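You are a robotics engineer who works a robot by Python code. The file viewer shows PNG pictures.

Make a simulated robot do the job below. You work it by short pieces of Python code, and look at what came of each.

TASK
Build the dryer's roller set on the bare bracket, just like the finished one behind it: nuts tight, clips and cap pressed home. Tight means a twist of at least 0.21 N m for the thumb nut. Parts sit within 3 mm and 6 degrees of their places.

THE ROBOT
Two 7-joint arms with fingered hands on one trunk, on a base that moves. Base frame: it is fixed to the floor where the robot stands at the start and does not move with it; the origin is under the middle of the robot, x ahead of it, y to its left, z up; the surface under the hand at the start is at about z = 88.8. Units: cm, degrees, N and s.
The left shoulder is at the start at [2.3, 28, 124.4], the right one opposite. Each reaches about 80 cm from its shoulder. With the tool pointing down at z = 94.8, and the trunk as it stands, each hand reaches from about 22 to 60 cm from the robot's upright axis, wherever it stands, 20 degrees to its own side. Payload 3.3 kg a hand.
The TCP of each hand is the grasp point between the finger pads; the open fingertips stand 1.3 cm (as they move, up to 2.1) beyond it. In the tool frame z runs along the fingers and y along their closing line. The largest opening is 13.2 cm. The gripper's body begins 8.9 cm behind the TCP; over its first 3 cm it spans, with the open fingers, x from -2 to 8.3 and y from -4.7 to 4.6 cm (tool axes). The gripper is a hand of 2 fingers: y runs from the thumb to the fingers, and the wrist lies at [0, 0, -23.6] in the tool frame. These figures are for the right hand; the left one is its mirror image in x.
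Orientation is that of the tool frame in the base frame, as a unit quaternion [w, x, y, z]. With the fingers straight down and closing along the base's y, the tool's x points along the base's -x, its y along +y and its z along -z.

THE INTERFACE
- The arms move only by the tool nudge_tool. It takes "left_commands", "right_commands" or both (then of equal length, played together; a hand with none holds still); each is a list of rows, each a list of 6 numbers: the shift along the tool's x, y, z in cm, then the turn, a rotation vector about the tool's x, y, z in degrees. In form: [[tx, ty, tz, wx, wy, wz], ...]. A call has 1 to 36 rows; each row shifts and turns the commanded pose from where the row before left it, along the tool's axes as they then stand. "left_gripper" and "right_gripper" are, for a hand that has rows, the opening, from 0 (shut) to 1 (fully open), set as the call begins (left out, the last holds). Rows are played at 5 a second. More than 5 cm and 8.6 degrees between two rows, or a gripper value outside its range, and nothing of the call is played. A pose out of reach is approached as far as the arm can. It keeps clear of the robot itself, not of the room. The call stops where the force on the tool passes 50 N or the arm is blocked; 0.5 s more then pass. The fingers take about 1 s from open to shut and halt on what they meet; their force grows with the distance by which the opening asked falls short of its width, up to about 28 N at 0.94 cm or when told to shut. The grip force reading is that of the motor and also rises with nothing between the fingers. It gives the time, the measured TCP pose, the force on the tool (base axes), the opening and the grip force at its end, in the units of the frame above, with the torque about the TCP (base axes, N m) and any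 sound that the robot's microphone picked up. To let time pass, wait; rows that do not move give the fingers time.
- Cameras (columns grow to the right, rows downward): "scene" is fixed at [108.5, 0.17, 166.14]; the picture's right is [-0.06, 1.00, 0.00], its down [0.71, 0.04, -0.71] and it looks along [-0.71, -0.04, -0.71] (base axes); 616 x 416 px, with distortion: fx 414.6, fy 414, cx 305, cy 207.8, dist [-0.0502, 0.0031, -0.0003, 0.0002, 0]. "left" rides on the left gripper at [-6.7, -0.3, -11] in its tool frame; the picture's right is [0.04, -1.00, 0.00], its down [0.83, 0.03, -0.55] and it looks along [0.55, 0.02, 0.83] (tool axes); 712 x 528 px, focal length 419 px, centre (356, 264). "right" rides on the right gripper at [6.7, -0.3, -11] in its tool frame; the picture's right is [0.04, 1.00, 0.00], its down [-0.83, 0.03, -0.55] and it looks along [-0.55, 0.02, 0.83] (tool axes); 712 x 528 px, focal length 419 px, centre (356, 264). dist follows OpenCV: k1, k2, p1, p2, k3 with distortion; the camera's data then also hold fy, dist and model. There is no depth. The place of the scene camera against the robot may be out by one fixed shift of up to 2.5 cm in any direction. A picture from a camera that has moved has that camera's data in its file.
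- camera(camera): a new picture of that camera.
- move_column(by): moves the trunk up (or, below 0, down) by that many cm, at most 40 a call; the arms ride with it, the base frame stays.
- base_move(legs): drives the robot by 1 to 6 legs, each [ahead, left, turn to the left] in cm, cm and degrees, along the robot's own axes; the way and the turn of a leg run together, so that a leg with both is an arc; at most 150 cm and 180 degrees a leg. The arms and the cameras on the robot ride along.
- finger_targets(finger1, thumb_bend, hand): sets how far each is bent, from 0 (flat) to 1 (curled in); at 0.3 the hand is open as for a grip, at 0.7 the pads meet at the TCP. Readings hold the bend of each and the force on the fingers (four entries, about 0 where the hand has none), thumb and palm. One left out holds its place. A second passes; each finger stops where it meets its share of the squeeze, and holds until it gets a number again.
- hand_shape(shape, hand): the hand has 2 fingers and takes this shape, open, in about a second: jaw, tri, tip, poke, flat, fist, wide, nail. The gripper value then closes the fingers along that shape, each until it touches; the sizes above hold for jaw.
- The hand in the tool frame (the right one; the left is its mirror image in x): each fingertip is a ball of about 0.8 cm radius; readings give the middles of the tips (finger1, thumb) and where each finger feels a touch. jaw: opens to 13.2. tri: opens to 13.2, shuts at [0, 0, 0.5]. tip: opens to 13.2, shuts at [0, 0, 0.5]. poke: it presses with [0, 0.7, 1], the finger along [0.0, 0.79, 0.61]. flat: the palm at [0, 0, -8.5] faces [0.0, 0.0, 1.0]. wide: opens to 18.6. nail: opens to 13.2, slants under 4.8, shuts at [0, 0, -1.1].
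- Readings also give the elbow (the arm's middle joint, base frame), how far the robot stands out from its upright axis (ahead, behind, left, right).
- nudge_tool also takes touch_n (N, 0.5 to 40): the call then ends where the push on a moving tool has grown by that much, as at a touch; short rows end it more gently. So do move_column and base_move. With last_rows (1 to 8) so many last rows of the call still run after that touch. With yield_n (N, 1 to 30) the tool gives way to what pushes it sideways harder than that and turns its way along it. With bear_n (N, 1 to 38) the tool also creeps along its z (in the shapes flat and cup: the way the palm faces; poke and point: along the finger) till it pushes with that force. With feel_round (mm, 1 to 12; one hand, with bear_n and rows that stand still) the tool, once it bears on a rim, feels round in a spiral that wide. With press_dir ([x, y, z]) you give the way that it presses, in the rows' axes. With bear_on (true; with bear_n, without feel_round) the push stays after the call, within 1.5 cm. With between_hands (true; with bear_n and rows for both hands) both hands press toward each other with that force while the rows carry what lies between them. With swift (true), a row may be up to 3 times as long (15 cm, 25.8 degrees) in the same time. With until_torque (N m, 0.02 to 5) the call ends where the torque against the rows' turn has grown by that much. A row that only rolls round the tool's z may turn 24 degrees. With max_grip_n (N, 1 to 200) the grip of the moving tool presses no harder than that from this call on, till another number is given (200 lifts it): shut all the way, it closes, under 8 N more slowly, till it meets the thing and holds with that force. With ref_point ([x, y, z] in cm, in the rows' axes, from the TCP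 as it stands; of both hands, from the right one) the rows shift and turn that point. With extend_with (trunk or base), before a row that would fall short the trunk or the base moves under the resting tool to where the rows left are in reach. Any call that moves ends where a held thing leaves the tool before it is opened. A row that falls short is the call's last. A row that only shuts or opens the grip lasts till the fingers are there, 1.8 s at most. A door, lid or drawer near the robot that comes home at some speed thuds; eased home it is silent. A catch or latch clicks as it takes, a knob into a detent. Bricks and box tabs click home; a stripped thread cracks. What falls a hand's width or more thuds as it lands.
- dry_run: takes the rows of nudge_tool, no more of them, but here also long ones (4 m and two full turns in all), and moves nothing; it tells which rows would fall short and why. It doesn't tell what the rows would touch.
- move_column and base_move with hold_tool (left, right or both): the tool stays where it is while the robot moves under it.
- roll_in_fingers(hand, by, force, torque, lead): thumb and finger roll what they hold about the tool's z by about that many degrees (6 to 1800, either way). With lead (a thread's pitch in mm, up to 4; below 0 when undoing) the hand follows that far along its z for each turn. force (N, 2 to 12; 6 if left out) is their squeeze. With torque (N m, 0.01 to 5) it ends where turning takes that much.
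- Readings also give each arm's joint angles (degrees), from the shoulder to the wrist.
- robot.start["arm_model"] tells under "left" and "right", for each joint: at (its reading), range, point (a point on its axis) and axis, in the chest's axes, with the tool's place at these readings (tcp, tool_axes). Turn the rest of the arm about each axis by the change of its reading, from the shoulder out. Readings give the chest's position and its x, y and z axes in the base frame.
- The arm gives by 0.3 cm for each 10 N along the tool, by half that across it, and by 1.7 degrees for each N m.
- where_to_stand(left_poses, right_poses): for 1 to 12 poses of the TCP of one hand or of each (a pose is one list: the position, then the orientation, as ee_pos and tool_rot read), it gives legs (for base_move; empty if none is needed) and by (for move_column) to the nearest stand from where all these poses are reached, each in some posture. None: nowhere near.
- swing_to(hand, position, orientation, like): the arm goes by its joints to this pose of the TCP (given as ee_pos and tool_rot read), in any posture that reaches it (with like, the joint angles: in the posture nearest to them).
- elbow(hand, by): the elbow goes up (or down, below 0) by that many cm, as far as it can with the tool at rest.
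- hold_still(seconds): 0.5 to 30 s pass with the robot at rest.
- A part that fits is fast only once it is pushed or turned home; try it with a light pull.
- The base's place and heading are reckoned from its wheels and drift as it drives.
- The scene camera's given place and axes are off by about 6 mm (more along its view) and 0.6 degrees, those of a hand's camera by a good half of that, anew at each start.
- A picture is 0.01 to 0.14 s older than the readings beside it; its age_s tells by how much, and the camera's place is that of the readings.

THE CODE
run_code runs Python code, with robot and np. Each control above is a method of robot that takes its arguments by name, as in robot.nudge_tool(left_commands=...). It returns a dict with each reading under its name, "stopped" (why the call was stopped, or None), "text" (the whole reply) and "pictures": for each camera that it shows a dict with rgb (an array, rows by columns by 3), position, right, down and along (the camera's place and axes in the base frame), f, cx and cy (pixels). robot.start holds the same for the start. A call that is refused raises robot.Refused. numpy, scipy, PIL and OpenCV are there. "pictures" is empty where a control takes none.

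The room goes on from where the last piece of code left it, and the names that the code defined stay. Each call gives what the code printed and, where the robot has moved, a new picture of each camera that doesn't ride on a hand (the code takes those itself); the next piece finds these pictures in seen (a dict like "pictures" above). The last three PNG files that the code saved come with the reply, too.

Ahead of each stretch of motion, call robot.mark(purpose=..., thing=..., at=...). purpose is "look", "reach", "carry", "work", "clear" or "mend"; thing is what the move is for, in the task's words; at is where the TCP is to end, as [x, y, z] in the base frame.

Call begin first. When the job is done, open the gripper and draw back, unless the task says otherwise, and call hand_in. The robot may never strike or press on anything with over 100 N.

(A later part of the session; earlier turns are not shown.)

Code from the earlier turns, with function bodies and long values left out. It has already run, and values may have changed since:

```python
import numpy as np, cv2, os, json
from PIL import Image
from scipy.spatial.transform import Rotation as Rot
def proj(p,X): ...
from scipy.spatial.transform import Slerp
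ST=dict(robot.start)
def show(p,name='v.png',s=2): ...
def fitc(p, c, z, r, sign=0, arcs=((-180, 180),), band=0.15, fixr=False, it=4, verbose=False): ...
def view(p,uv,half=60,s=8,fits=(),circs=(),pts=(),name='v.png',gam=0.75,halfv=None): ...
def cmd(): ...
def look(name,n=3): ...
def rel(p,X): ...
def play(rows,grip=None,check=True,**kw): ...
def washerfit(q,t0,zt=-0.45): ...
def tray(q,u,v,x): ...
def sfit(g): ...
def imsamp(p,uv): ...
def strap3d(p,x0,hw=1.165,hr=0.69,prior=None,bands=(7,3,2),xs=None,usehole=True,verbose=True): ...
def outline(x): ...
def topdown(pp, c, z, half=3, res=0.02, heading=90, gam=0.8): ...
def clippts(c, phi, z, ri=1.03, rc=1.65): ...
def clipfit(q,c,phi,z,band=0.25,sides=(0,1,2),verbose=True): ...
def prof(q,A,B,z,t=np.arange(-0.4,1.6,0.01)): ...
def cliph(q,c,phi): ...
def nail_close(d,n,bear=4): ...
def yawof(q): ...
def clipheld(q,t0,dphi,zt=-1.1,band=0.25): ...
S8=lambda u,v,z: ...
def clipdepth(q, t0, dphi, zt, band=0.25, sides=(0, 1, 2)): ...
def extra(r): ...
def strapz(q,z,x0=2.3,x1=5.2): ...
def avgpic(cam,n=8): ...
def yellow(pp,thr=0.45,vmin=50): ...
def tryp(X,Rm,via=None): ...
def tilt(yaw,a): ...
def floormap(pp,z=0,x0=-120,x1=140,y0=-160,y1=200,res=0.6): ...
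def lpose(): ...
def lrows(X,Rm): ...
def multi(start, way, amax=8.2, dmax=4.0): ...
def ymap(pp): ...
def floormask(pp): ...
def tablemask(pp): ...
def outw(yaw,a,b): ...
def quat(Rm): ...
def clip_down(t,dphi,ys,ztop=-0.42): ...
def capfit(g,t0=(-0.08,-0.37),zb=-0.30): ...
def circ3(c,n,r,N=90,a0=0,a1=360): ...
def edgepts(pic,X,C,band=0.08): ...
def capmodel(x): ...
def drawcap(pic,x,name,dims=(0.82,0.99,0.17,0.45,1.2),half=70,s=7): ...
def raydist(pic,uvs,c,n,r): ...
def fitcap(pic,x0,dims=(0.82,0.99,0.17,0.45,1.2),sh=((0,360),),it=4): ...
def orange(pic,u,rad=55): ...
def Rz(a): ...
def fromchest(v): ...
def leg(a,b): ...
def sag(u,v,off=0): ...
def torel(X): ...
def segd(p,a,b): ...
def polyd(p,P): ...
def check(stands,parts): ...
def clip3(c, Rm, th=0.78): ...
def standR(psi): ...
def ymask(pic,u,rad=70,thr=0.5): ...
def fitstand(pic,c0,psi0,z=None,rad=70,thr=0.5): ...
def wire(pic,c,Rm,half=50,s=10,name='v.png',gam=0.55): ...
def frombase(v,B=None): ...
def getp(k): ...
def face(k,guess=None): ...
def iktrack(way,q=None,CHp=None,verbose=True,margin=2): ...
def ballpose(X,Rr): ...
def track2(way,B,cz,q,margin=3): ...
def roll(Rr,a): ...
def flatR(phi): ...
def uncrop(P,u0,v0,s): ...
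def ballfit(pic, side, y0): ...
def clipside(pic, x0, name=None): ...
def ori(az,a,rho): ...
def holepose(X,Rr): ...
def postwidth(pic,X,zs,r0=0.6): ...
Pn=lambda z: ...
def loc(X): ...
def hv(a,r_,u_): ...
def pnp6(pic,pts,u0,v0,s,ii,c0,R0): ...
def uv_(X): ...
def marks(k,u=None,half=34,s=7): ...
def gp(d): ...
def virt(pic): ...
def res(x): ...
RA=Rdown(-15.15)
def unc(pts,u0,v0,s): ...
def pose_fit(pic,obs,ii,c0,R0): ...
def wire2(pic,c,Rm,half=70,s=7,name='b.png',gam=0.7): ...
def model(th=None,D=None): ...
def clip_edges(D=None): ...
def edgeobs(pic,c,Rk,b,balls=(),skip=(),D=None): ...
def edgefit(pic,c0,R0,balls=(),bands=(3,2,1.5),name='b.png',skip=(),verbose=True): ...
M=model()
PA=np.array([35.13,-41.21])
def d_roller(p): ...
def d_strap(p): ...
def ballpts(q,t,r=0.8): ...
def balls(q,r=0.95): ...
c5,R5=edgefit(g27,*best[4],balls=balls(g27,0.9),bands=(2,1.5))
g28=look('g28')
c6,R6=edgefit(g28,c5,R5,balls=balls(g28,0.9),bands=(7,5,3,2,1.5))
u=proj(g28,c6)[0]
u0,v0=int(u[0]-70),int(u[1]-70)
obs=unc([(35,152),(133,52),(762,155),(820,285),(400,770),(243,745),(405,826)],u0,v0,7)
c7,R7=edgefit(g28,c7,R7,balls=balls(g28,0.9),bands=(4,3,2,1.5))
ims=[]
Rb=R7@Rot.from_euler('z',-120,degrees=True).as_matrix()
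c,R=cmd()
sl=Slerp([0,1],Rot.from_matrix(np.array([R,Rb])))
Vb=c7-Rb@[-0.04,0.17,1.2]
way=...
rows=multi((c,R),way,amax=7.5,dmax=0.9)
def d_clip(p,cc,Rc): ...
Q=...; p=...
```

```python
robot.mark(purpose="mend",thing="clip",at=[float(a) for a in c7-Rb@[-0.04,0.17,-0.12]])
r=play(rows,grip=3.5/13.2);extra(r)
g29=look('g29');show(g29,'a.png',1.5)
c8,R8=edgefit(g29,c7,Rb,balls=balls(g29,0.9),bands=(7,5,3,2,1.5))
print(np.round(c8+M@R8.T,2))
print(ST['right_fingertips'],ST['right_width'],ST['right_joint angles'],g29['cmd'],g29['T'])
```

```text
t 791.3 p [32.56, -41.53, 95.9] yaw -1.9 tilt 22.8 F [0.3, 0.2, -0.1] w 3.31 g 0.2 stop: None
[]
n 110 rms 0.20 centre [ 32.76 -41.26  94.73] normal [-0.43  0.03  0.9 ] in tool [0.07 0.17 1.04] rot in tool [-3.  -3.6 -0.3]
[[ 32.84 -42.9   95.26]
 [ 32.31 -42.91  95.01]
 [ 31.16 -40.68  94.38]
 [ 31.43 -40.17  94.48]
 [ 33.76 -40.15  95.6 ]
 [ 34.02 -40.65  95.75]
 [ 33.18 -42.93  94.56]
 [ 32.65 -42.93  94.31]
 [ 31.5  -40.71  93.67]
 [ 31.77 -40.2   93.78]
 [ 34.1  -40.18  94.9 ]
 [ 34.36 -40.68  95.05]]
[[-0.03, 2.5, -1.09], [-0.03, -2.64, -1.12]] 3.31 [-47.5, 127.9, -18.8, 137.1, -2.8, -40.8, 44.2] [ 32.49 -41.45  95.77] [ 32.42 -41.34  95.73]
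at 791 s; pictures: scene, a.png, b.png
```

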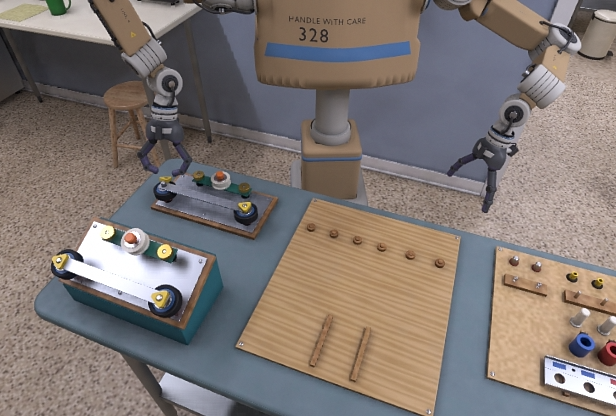

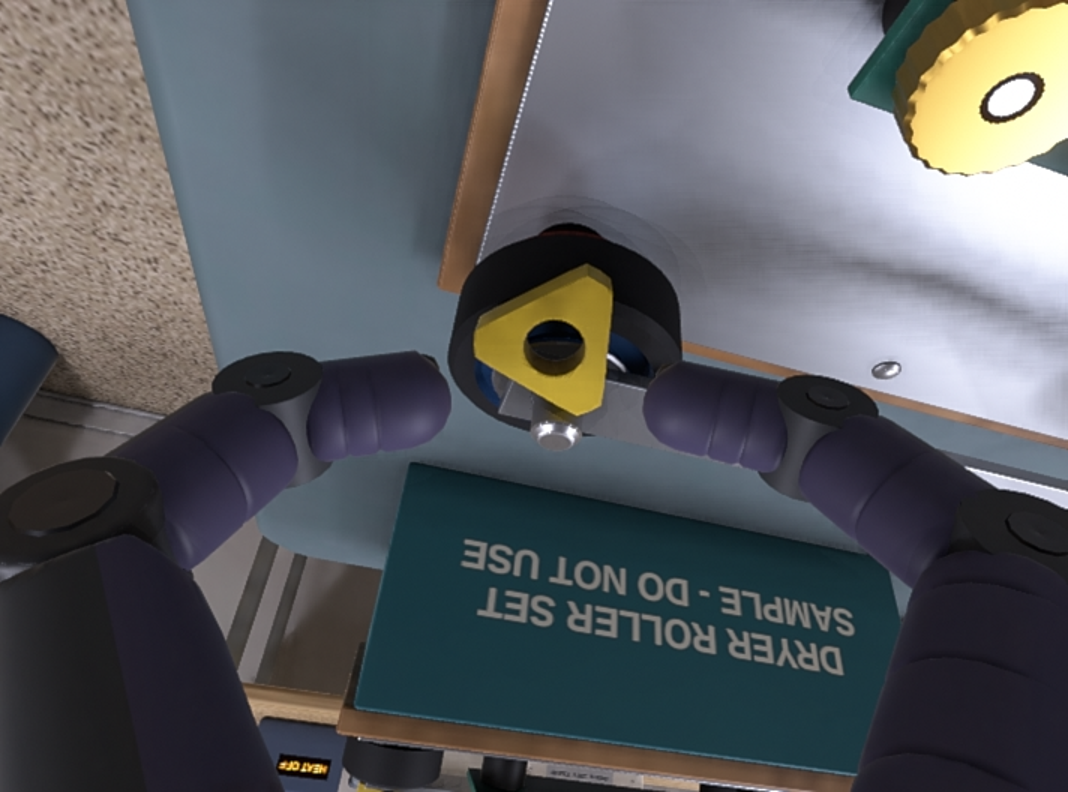

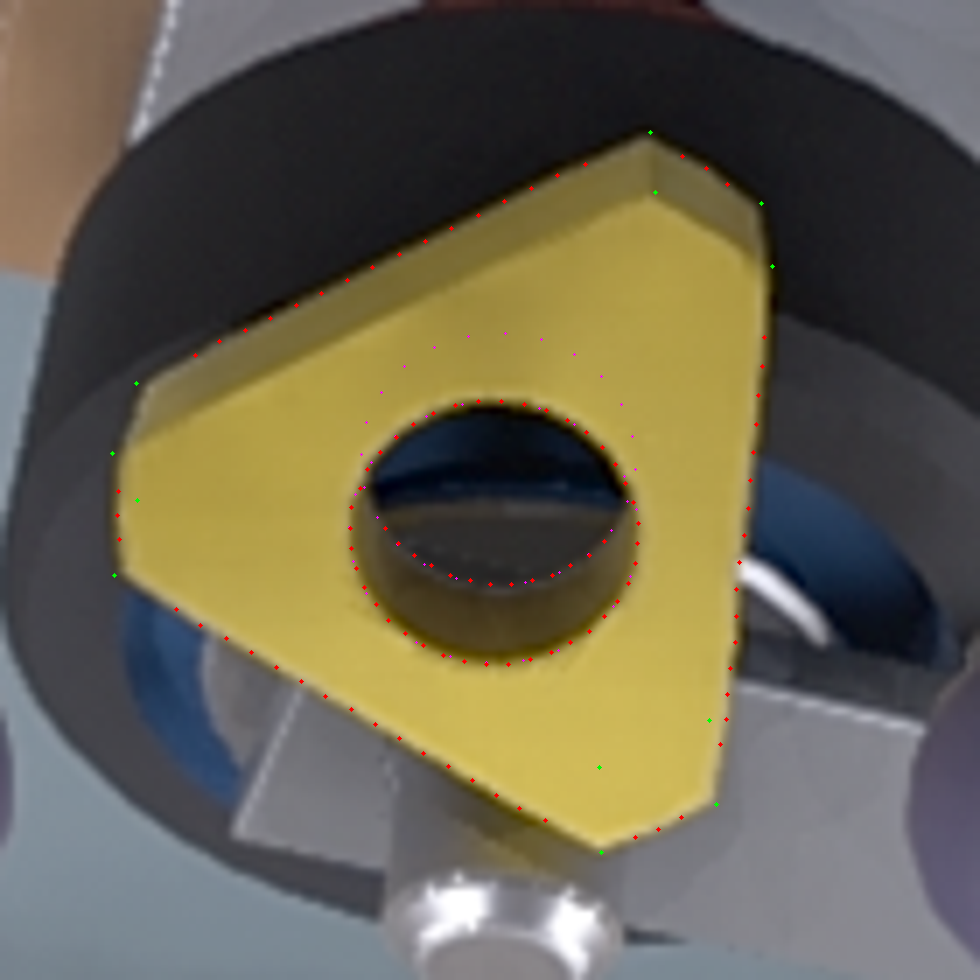

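```python
Pg=c8-R8@[-0.04,0.17,-0.08]
rows=multi((g29['T'],g29['TR']),[(Pg-R8[:,2]*0.55,R8),(Pg,R8)],amax=3,dmax=0.4);print(np.round(rows,2))
r=play(rows);extra(r)
g30=look('g30');show(g30,'a.png',1.5)
c9,R9=edgefit(g30,c8,R8,balls=balls(g30,0.9),bands=(7,5,3,2,1.5))
v30=virt(g30);clipdepth(v30,rel(g30,c9)+[0,0,-0.39],-90,rel(g30,c9)[2]-0.39,sides=(0,2))
print(ST['right_fingertips'],ST['right_width'],ST['right_joint angles'],g30['cmd'],g30['T'])
```

```text
[[ 0.04 -0.01  0.13 -0.67 -0.79 -0.08]
 [ 0.06 -0.01  0.26 -1.34 -1.57 -0.15]
 [ 0.05 -0.01  0.33 -1.02 -1.2  -0.12]
 [-0.   -0.    0.28  0.    0.    0.  ]
 [-0.01  0.    0.14  0.    0.    0.  ]]
t 792.7 p [33.0, -41.65, 94.66] yaw -0.5 tilt 25.7 F [-0.2, -0.5, 0.0] w 3.31 g 0.1 stop: None
[]
n 107 rms 0.27 centre [ 32.81 -41.33  94.84] normal [-0.43  0.03  0.9 ] in tool [-0.06  0.2  -0.13] rot in tool [-0.1 -0.1 -0. ]
clip top [-0.04  0.2  -0.56] dphi -90.0 ri [1.08 1.09] r 0.624 inl 1.00
[[-0.03, 2.5, -1.09], [-0.03, -2.64, -1.12]] 3.31 [-44.8, 117.6, -23.2, 134.8, 4.7, -40.2, 28.8] [ 32.84 -41.55  94.68] [ 32.81 -41.53  94.7 ]
at 793 s; pictures: scene, a.png, b.png
```

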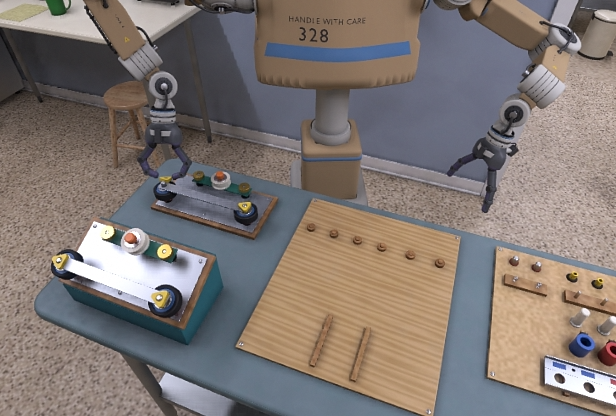

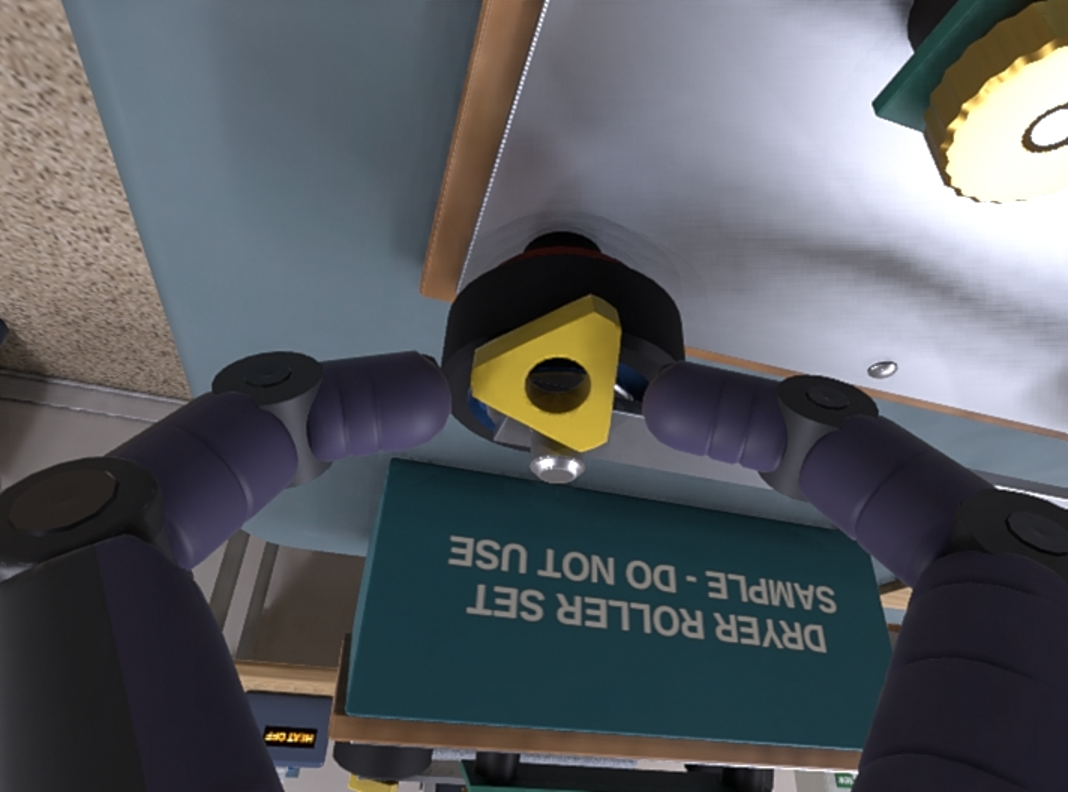

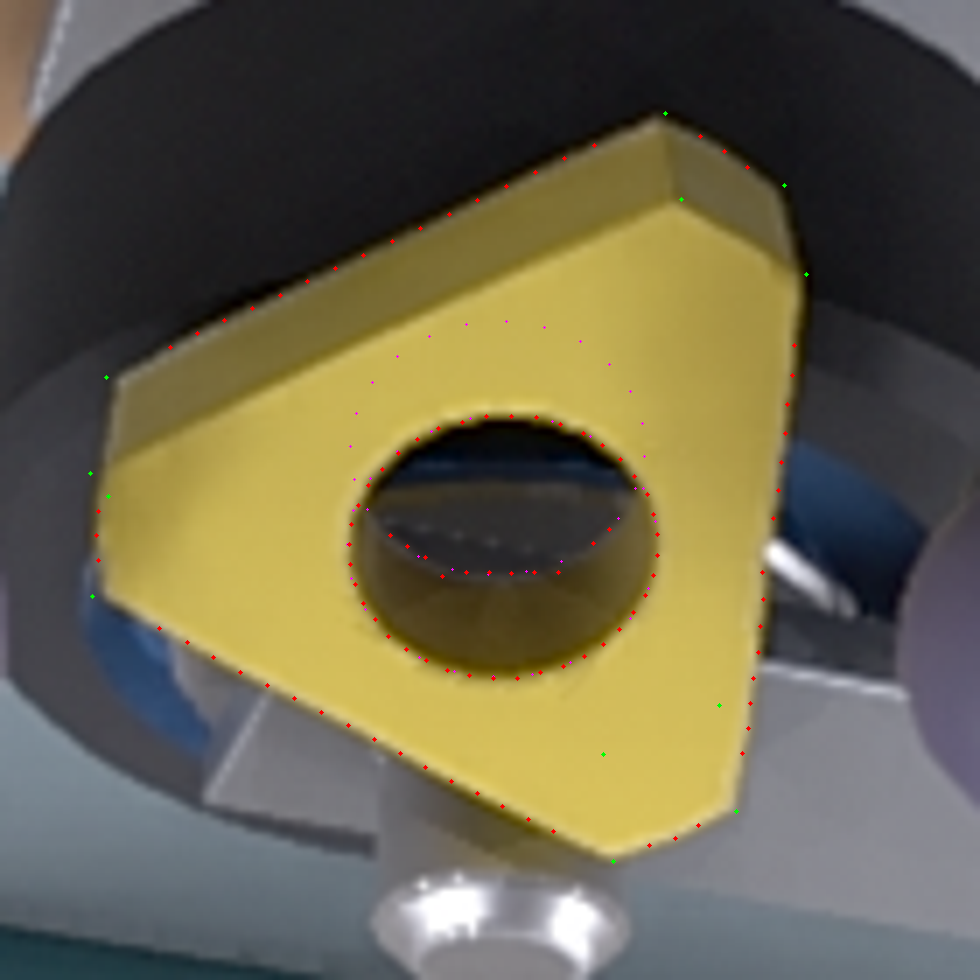

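```python
r=play([[0]*6]*6,grip=0,max_grip_n=4);extra(r)
g31=look('g31');show(g31,'a.png',1.5)
c10,R10=edgefit(g31,c9,R9,balls=balls(g31,0.97),bands=(7,5,3,2,1.5))
print(ST['right_fingertips'],r.get('right_touch'),ST['right_width'],ST['right_finger forces'],ST['right_mean force'])
ims=[]
for k in ['c_clip1t','c_clip2','g21','g31']:
    a=view(getp(k),(360,255),half=85,halfv=55,s=3,name=None);cv2.putText(a,k,(5,20),0,0.7,(255,0,0),2);ims.append(a)
Image.fromarray(np.vstack([np.hstack(ims[:2]),np.hstack(ims[2:])])).save('c.png')
```

```text
t 794.4 p [33.02, -41.65, 94.65] yaw -0.5 tilt 25.7 F [-0.1, -0.3, 0.0] w 2.06 g 4.2 stop: None
[]
n 92 rms 0.29 centre [ 32.56 -41.35  94.7 ] normal [-0.4   0.03  0.92] in tool [ 0.26  0.19 -0.14] rot in tool [-0.4  1.8  2. ]
[[0.02, 1.83, -1.13], [0.05, -1.99, -1.13]] [[0.43, 1.27, -0.47], [0.5, -1.46, -0.37]] 2.06 [3.6, 0.0, 0.0, 0.1, 3.5, 0.1] [-0.02, 0.36, 0.44]
at 794 s; pictures: scene, a.png, b.png, c.png
```

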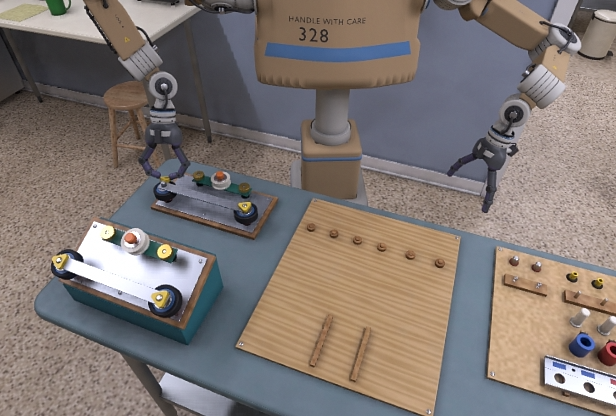

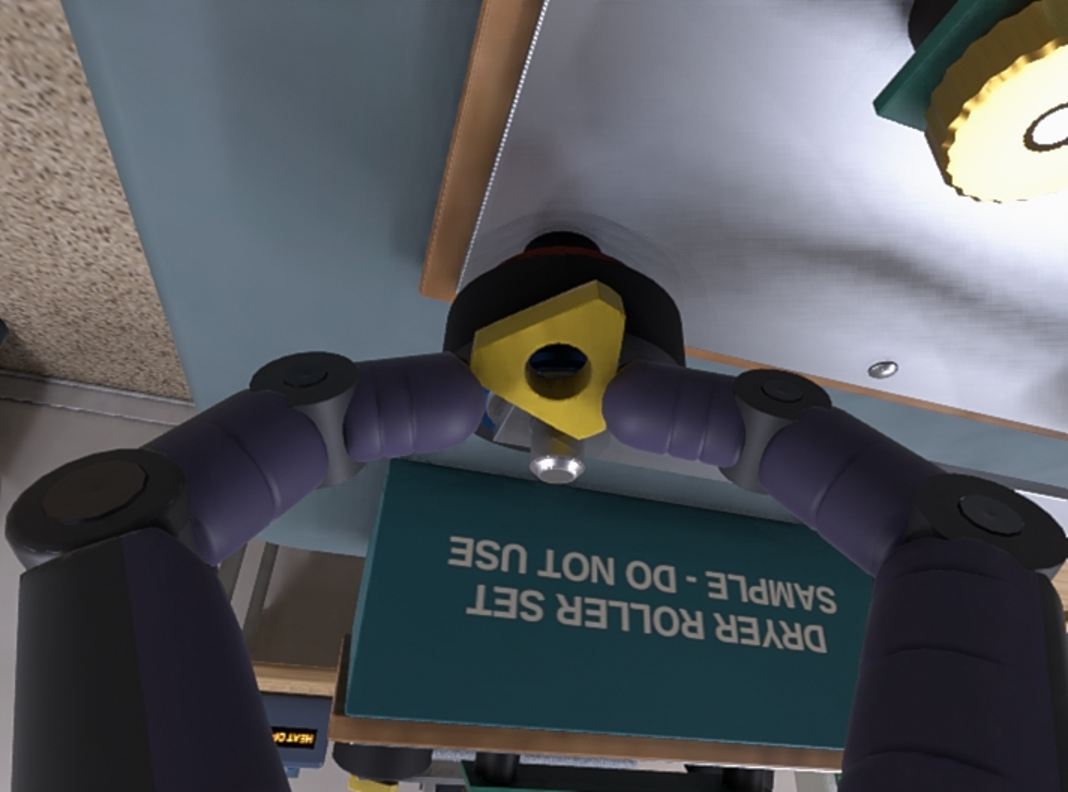

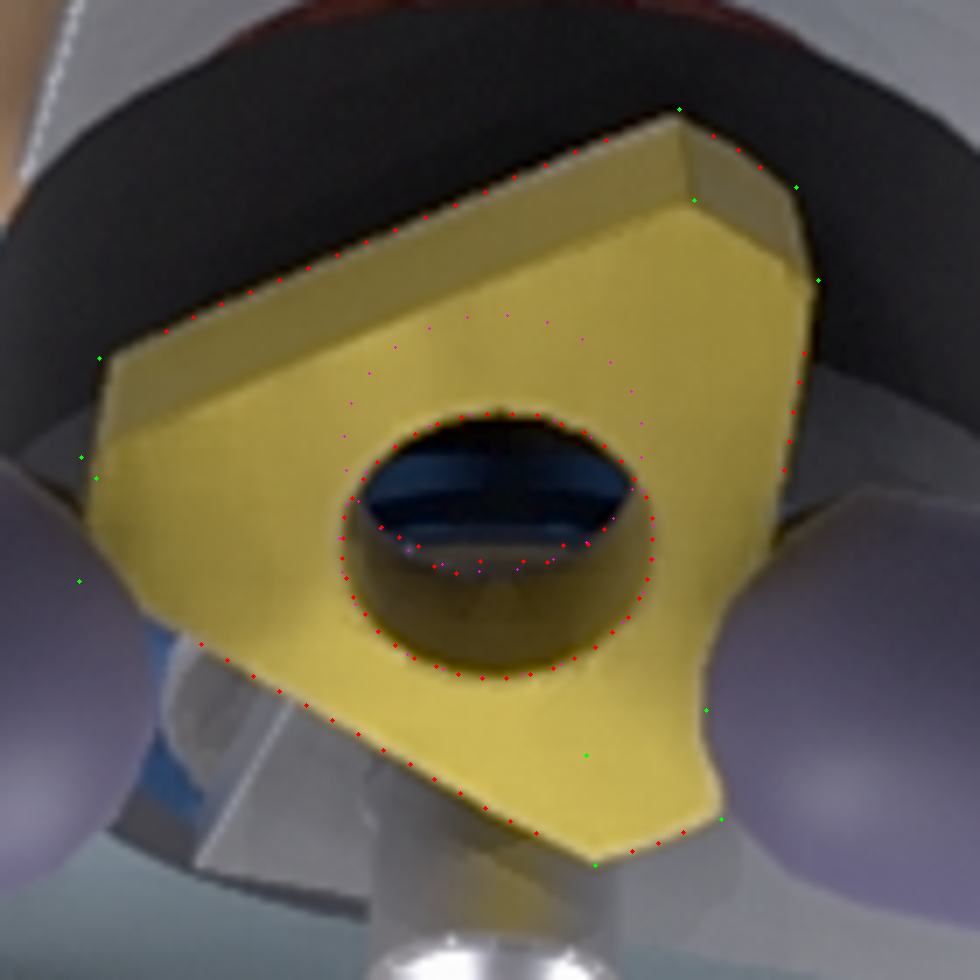

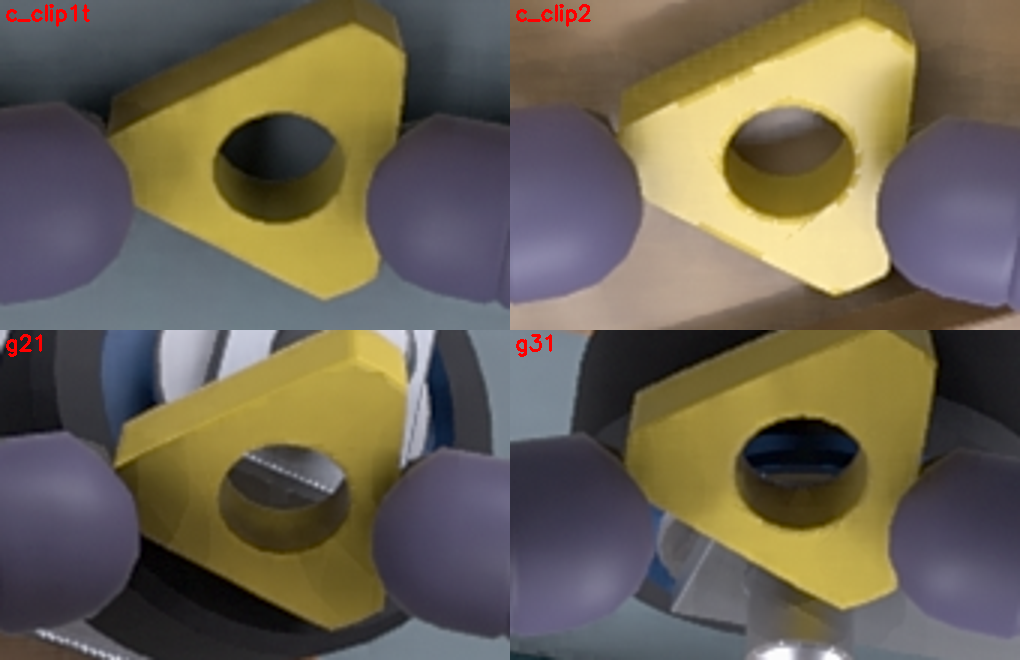

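```python
tc=rel(g31,c10);Rin=g31['TR'].T@R10
Rh=RA@Rin.T
c,R=g31['T'],g31['TR']
sl=Slerp([0,1],Rot.from_matrix(np.array([R,Rh])))
def at(cc,s): Q=sl(s).as_matrix();return (np.array(cc)-Q@tc,Q)
way=[at(c10+[0.0,0,0.55],0.0),at([32.95,-41.32,96.2],0.3),at([33.9,-41.27,96.75],0.75),at([35.1,-41.2,96.75],1)]
rows=multi((c,R),way,amax=4.5,dmax=0.55);print(len(rows),robot.dry_run(right_commands=rows)['text'][:200])
postpts=[np.r_[PA+rr*np.array([np.cos(a),np.sin(a)]),z] for a in np.arange(16)*np.pi/8 for rr,z in ((0.38,95.9),(0.6,95.68),(0.6,95.3),(0.6,94.9))]
p,Q=c.copy(),R.copy()
for w in rows:
    p=p+Q@np.array(w[:3]);Q=Q@Rot.from_rotvec(np.radians(w[3:])).as_matrix()
    print(np.round(w,2),np.round(p+Q@tc,2),'post clearance %.2f'%min(d_clip(x,p+Q@tc,Q@Rin) for x in postpts))
```

```text
10 every row is in reach
right fingertips at the last pose, as now bent (base frame): [[35.7, -39.7, 97.7], [34.8, -43.4, 97.8]]
[-0.09 -0.01 -0.18  0.    0.    0.  ] [ 32.56 -41.35  94.91] post clearance 0.44
[-0.17 -0.01 -0.36  0.03  0.37  0.2 ] [ 32.56 -41.35  95.3 ] post clearance 0.43
[-0.36 -0.01 -0.4   0.25  3.62  1.92] [ 32.72 -41.34  95.84] post clearance 0.39
[-0.37  0.01 -0.26  0.25  3.62  1.92] [ 32.98 -41.32  96.23] post clearance 0.43
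[-0.32  0.02 -0.14  0.25  3.62  1.92] [ 33.25 -41.3   96.49] post clearance 0.51
[-0.34  0.04 -0.09  0.25  3.62  1.92] [ 33.58 -41.29  96.68] post clearance 0.56
[-0.36  0.06  0.01  0.24  3.46  1.83] [ 33.96 -41.27  96.75] post clearance 0.53
[-0.44  0.1   0.06  0.18  2.55  1.35] [ 34.43 -41.24  96.76] post clearance 0.49
[-0.41  0.11  0.05  0.14  2.04  1.08] [ 34.87 -41.21  96.76] post clearance 0.47
[-0.22  0.06  0.02  0.07  1.02  0.54] [ 35.1  -41.2   96.75] post clearance 0.46
at 794 s; pictures: scene
```

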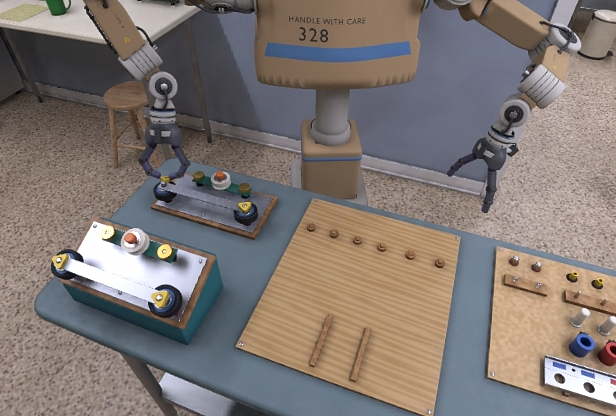

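```python
way=[at(c10+[-0.1,0,0.6],0.0),at([32.75,-41.32,96.35],0.3),at([33.7,-41.27,97.0],0.75),at([35.1,-41.2,96.9],1)]
rows=multi((c,R),way,amax=4.5,dmax=0.55)
p,Q=c.copy(),R.copy();cl=[]
for w in rows:
    p=p+Q@np.array(w[:3]);Q=Q@Rot.from_rotvec(np.radians(w[3:])).as_matrix();cl.append(min(d_clip(x,p+Q@tc,Q@Rin) for x in postpts))
print(np.round(cl,2))
robot.mark(purpose="carry",thing="clip",at=[float(a) for a in np.array([35.12,-41.2,95.26])-Rh@tc])
r=play(rows);extra(r)
g32=look('g32');show(g32,'a.png',1.5)
c11,R11=edgefit(g32,g32['T']+g32['TR']@tc,g32['TR']@Rin,balls=balls(g32,0.97),bands=(7,5,3,2,1.5))
print(ST['right_fingertips'],r.get('right_touch'),ST['right_width'],ST['right_finger forces'],ST['right_joint angles'])
```

```text
[0.49 0.53 0.51 0.64 0.71 0.8  0.83 0.77 0.71 0.65 0.61]
t 797.1 p [35.39, -41.45, 96.66] yaw -13.1 tilt 2.2 F [0.0, 0.0, 0.2] w 2.05 g 3.4 stop: None
[]
n 89 rms 0.36 centre [ 35.14 -41.24  96.84] normal [ 0.05 -0.    1.  ] in tool [ 0.23  0.19 -0.08] rot in tool [0.  5.1 2.3]
[[-0.02, 1.75, -1.12], [0.0, -1.97, -1.03]] [[0.38, 1.28, -0.41], [0.33, -1.52, -0.4]] 2.05 [2.5, 0.0, 0.1, 0.0, 2.4, 0.1] [-47.4, 133.6, -1.4, 118.3, -27.8, 0.7, 69.7]
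at 797 s; pictures: scene, a.png, b.png
```

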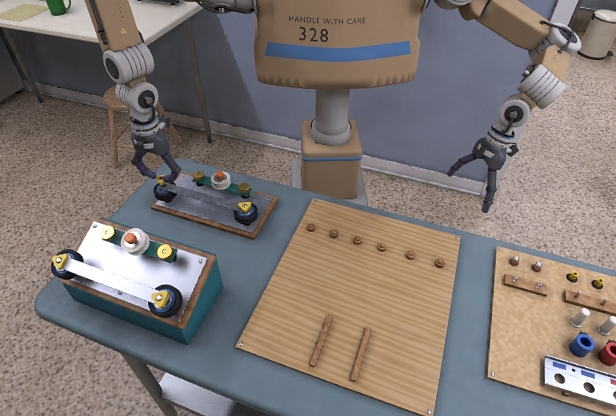

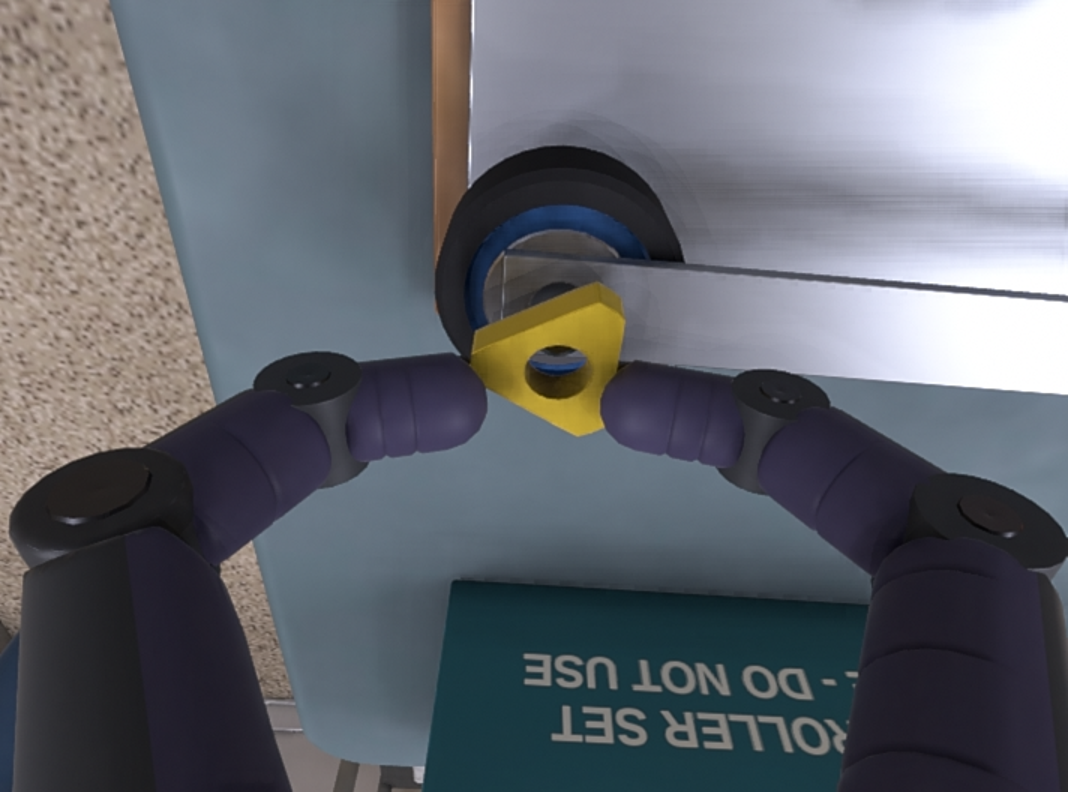

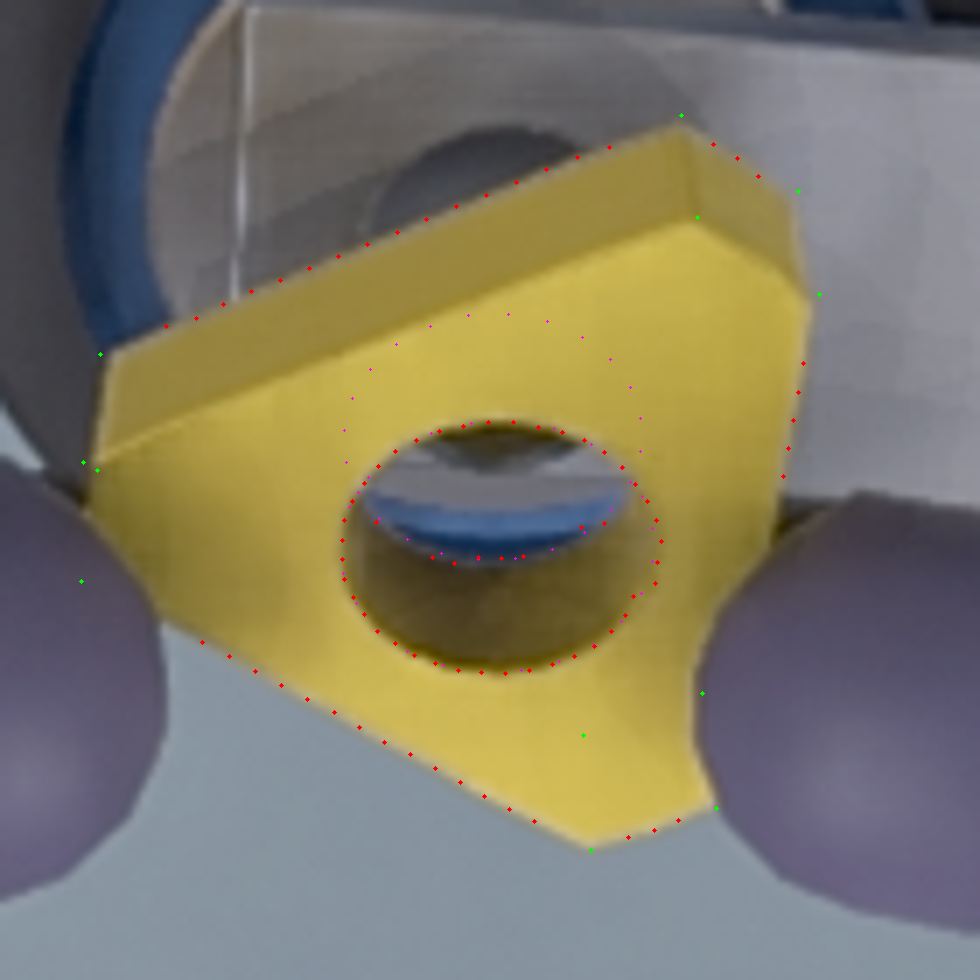

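```python
print(R11[:,2],np.degrees(np.arctan2(-R11[1,1],-R11[0,1]))%360)
for q,nm in ((g32,'g32'),(getp('h_postA_clip4'),'clip4')):
    fa=fitc(q,[35.12,-41.2],94.7,0.69,arcs=((-60,20),),band=0.2,fixr=True)
    fb=fitc(q,[35.12,-41.2],93.98,2.2,arcs=((-85,45),),band=0.25)
    fc=fitc(q,[35.12,-41.2],93.98,2.68,arcs=((-85,45),),band=0.12)
    print(nm,[(np.round(f['c'],2),round(f['r'],2),round(f['inl'],2)) for f in (fa,fb,fc)])
    if nm=='g32': view(q,proj(q,[35.12,-41.2,94.7])[0],half=90,s=6,fits=[fa,fb,fc],circs=[([35.12,-41.2,95.68],0.6)],name='a.png',gam=0.6)
    else: view(q,proj(q,[35.12,-41.2,94.7])[0],half=90,s=6,fits=[fa,fb,fc],circs=[([35.12,-41.2,95.68],0.6)],name='b.png',gam=0.6)
```

```text
[-0.05  0.   -1.  ] 254.79191588835747
g32 [(array([ 35.21, -41.17,  94.7 ]), 0.69, 0.75), (array([ 35.32, -41.15,  93.98]), 2.22, 0.82), (array([ 35.15, -41.13,  93.98]), 2.82, 0.94)]
clip4 [(array([ 35.26, -40.62,  94.7 ]), 0.69, 0.8), (array([ 35.2 , -41.21,  93.98]), 2.2, 0.82), (array([ 35.21, -41.22,  93.98]), 2.71, 0.85)]
at 797 s; pictures: a.png, b.png
```

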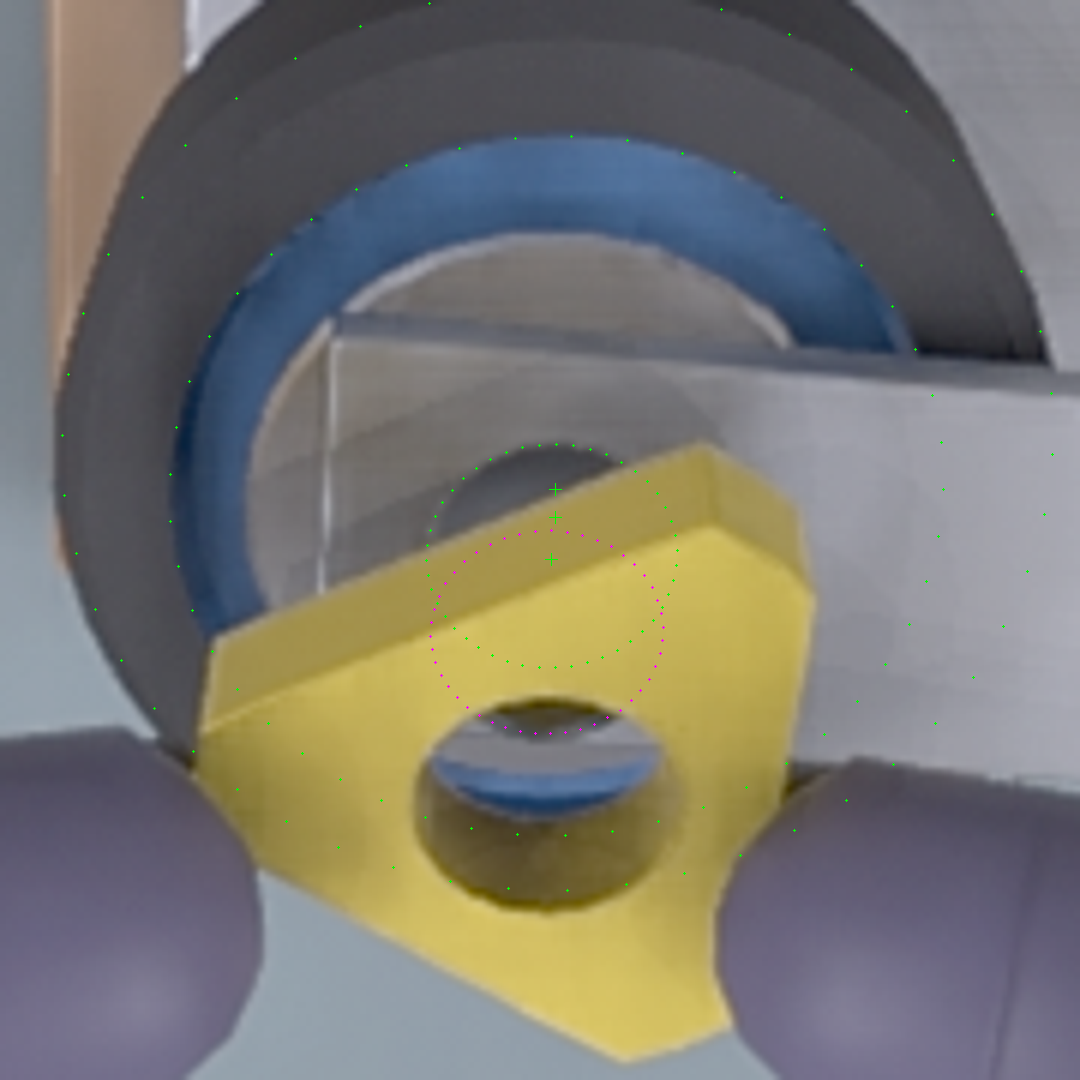

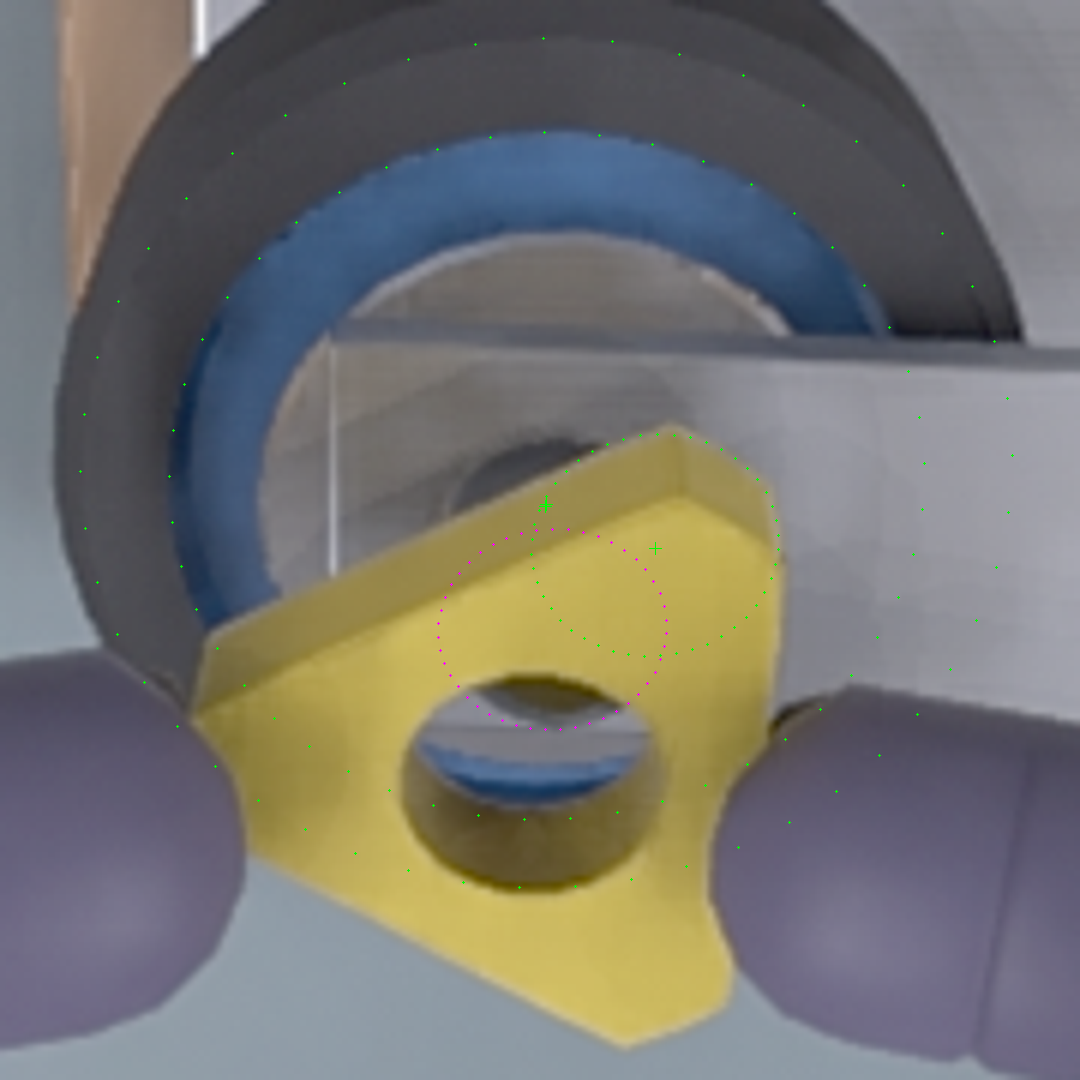

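```python
tc=rel(g32,c11);Rin=g32['TR'].T@R11
Rh=RA@Rin.T
tg=np.array([35.17,-41.19,96.38])-Rh@tc
rows=multi((g32['T'],g32['TR']),[(tg,Rh)],amax=3,dmax=0.4);print(np.round(rows,2))
r=play(rows);extra(r)
g33=look('g33')
c12,R12=edgefit(g33,g33['T']+g33['TR']@tc,g33['TR']@Rin,balls=balls(g33,0.97),bands=(7,5,3,2,1.5))
print(ST['right_fingertips'],r.get('right_touch'),ST['right_width'],ST['right_finger forces'],ST['right_joint angles'])
q=g33
fb=fitc(q,[35.25,-41.2],93.98,2.2,arcs=((-85,45),),band=0.25);print(fb['c'],fb['r'])
view(q,proj(q,[35.12,-41.2,94.7])[0],half=90,s=6,fits=[fb],circs=[([35.17,-41.19,95.68],0.6),([35.21,-41.17,94.7],0.69),([35.17,-41.19,95.88],0.38)],name='a.png',gam=0.6)
```

```text
[[-0.    0.01  0.06 -0.07 -0.42 -0.  ]
 [-0.    0.02  0.16 -0.18 -1.04 -0.01]
 [ 0.    0.02  0.16 -0.18 -1.04 -0.01]
 [ 0.    0.01  0.06 -0.07 -0.42 -0.  ]]
t 798.2 p [35.4, -41.4, 96.33] yaw -13.0 tilt 4.9 F [-0.8, -0.2, 0.6] w 2.05 g 4.1 stop: None
[]
n 93 rms 0.24 centre [ 35.1  -41.1   96.28] normal [-0.  0.  1.] in tool [ 0.22  0.19 -0.06] rot in tool [-0.1  4.7  2.1]
[[-0.02, 1.75, -1.12], [0.0, -1.97, -1.03]] [[0.34, 1.31, -0.43], [0.43, -1.48, -0.41]] 2.05 [2.4, 0.0, 0.0, 0.0, 2.4, 0.0] [-47.4, 132.0, -2.0, 120.5, -26.8, -4.5, 69.3]
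[ 35.28 -41.11  93.98] 2.2065386995513663
at 798 s; pictures: scene, b.png, a.png
```

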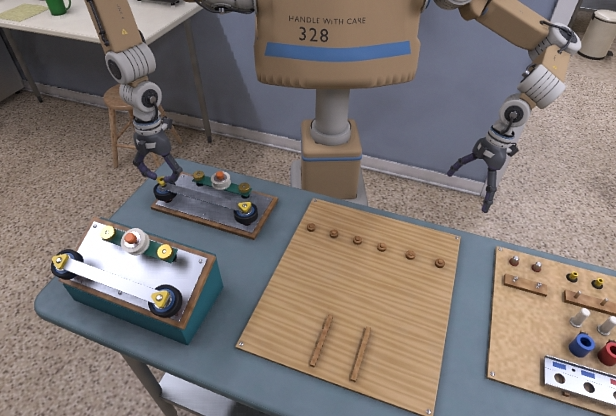

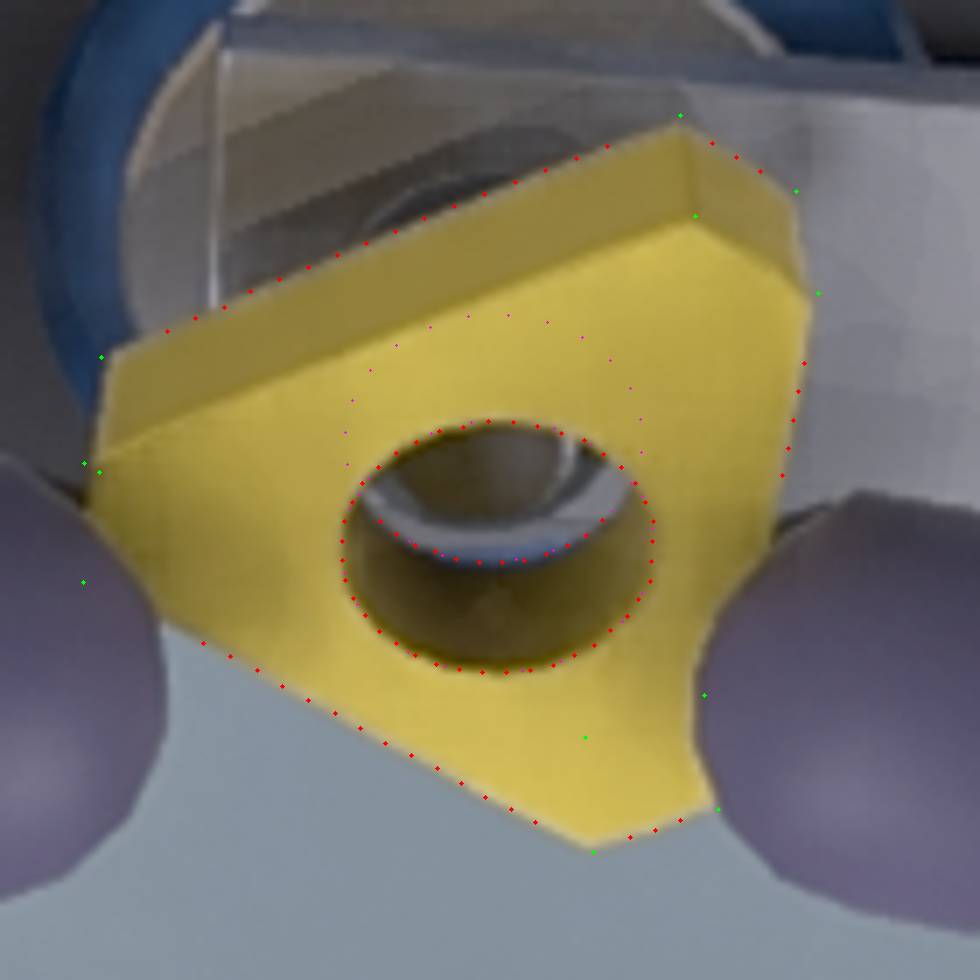

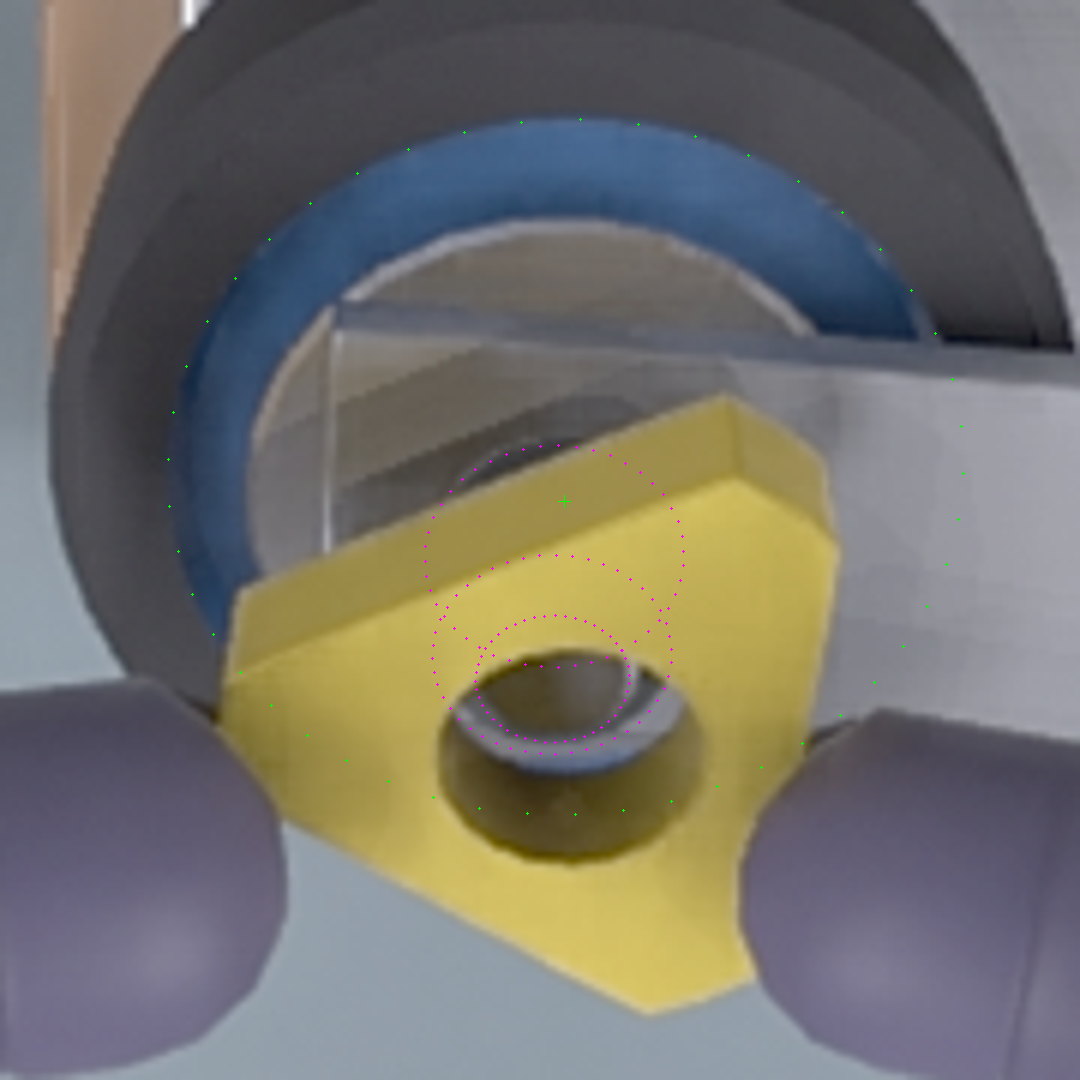

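```python
Q=g33['TR']
steps=[np.array([0.02,-0.055,-0.06]),np.array([0,0,-0.12])]+[np.array([0,0,-0.14])]*8
rows=[[float(a) for a in Q.T@s]+[0,0,0] for s in steps]
robot.mark(purpose="work",thing="clip",at=[float(a) for a in g33['T']+np.sum(steps,0)])
r=play(rows,touch_n=6);extra(r)
g34=look('g34');show(g34,'a.png',1.5)
c13,R13=edgefit(g34,g34['T']+g34['TR']@tc,g34['TR']@Rin,balls=balls(g34,0.97),bands=(7,5,3,2,1.5),skip=('hb',))
print(ST['right_fingertips'],r.get('right_touch'),ST['right_width'],ST['right_finger forces'])
```

```text
t 800.6 p [35.34, -41.5, 95.16] yaw -13.0 tilt 5.0 F [-1.2, 0.0, 4.0] w 2.1 g 3.6 stop: None
['heard: snap']
n 80 rms 0.27 centre [ 35.2  -41.17  95.26] normal [0.   0.01 1.  ] in tool [ 0.25  0.17 -0.18] rot in tool [0.4 5.  2.3]
[[-0.02, 1.75, -1.12], [0.03, -2.02, -1.19]] [[0.33, 1.35, -0.4], [0.43, -1.46, -0.36]] 2.1 [4.2, 0.1, 0.0, 0.0, 4.3, 0.1]
at 801 s; pictures: scene, a.png, b.png
```

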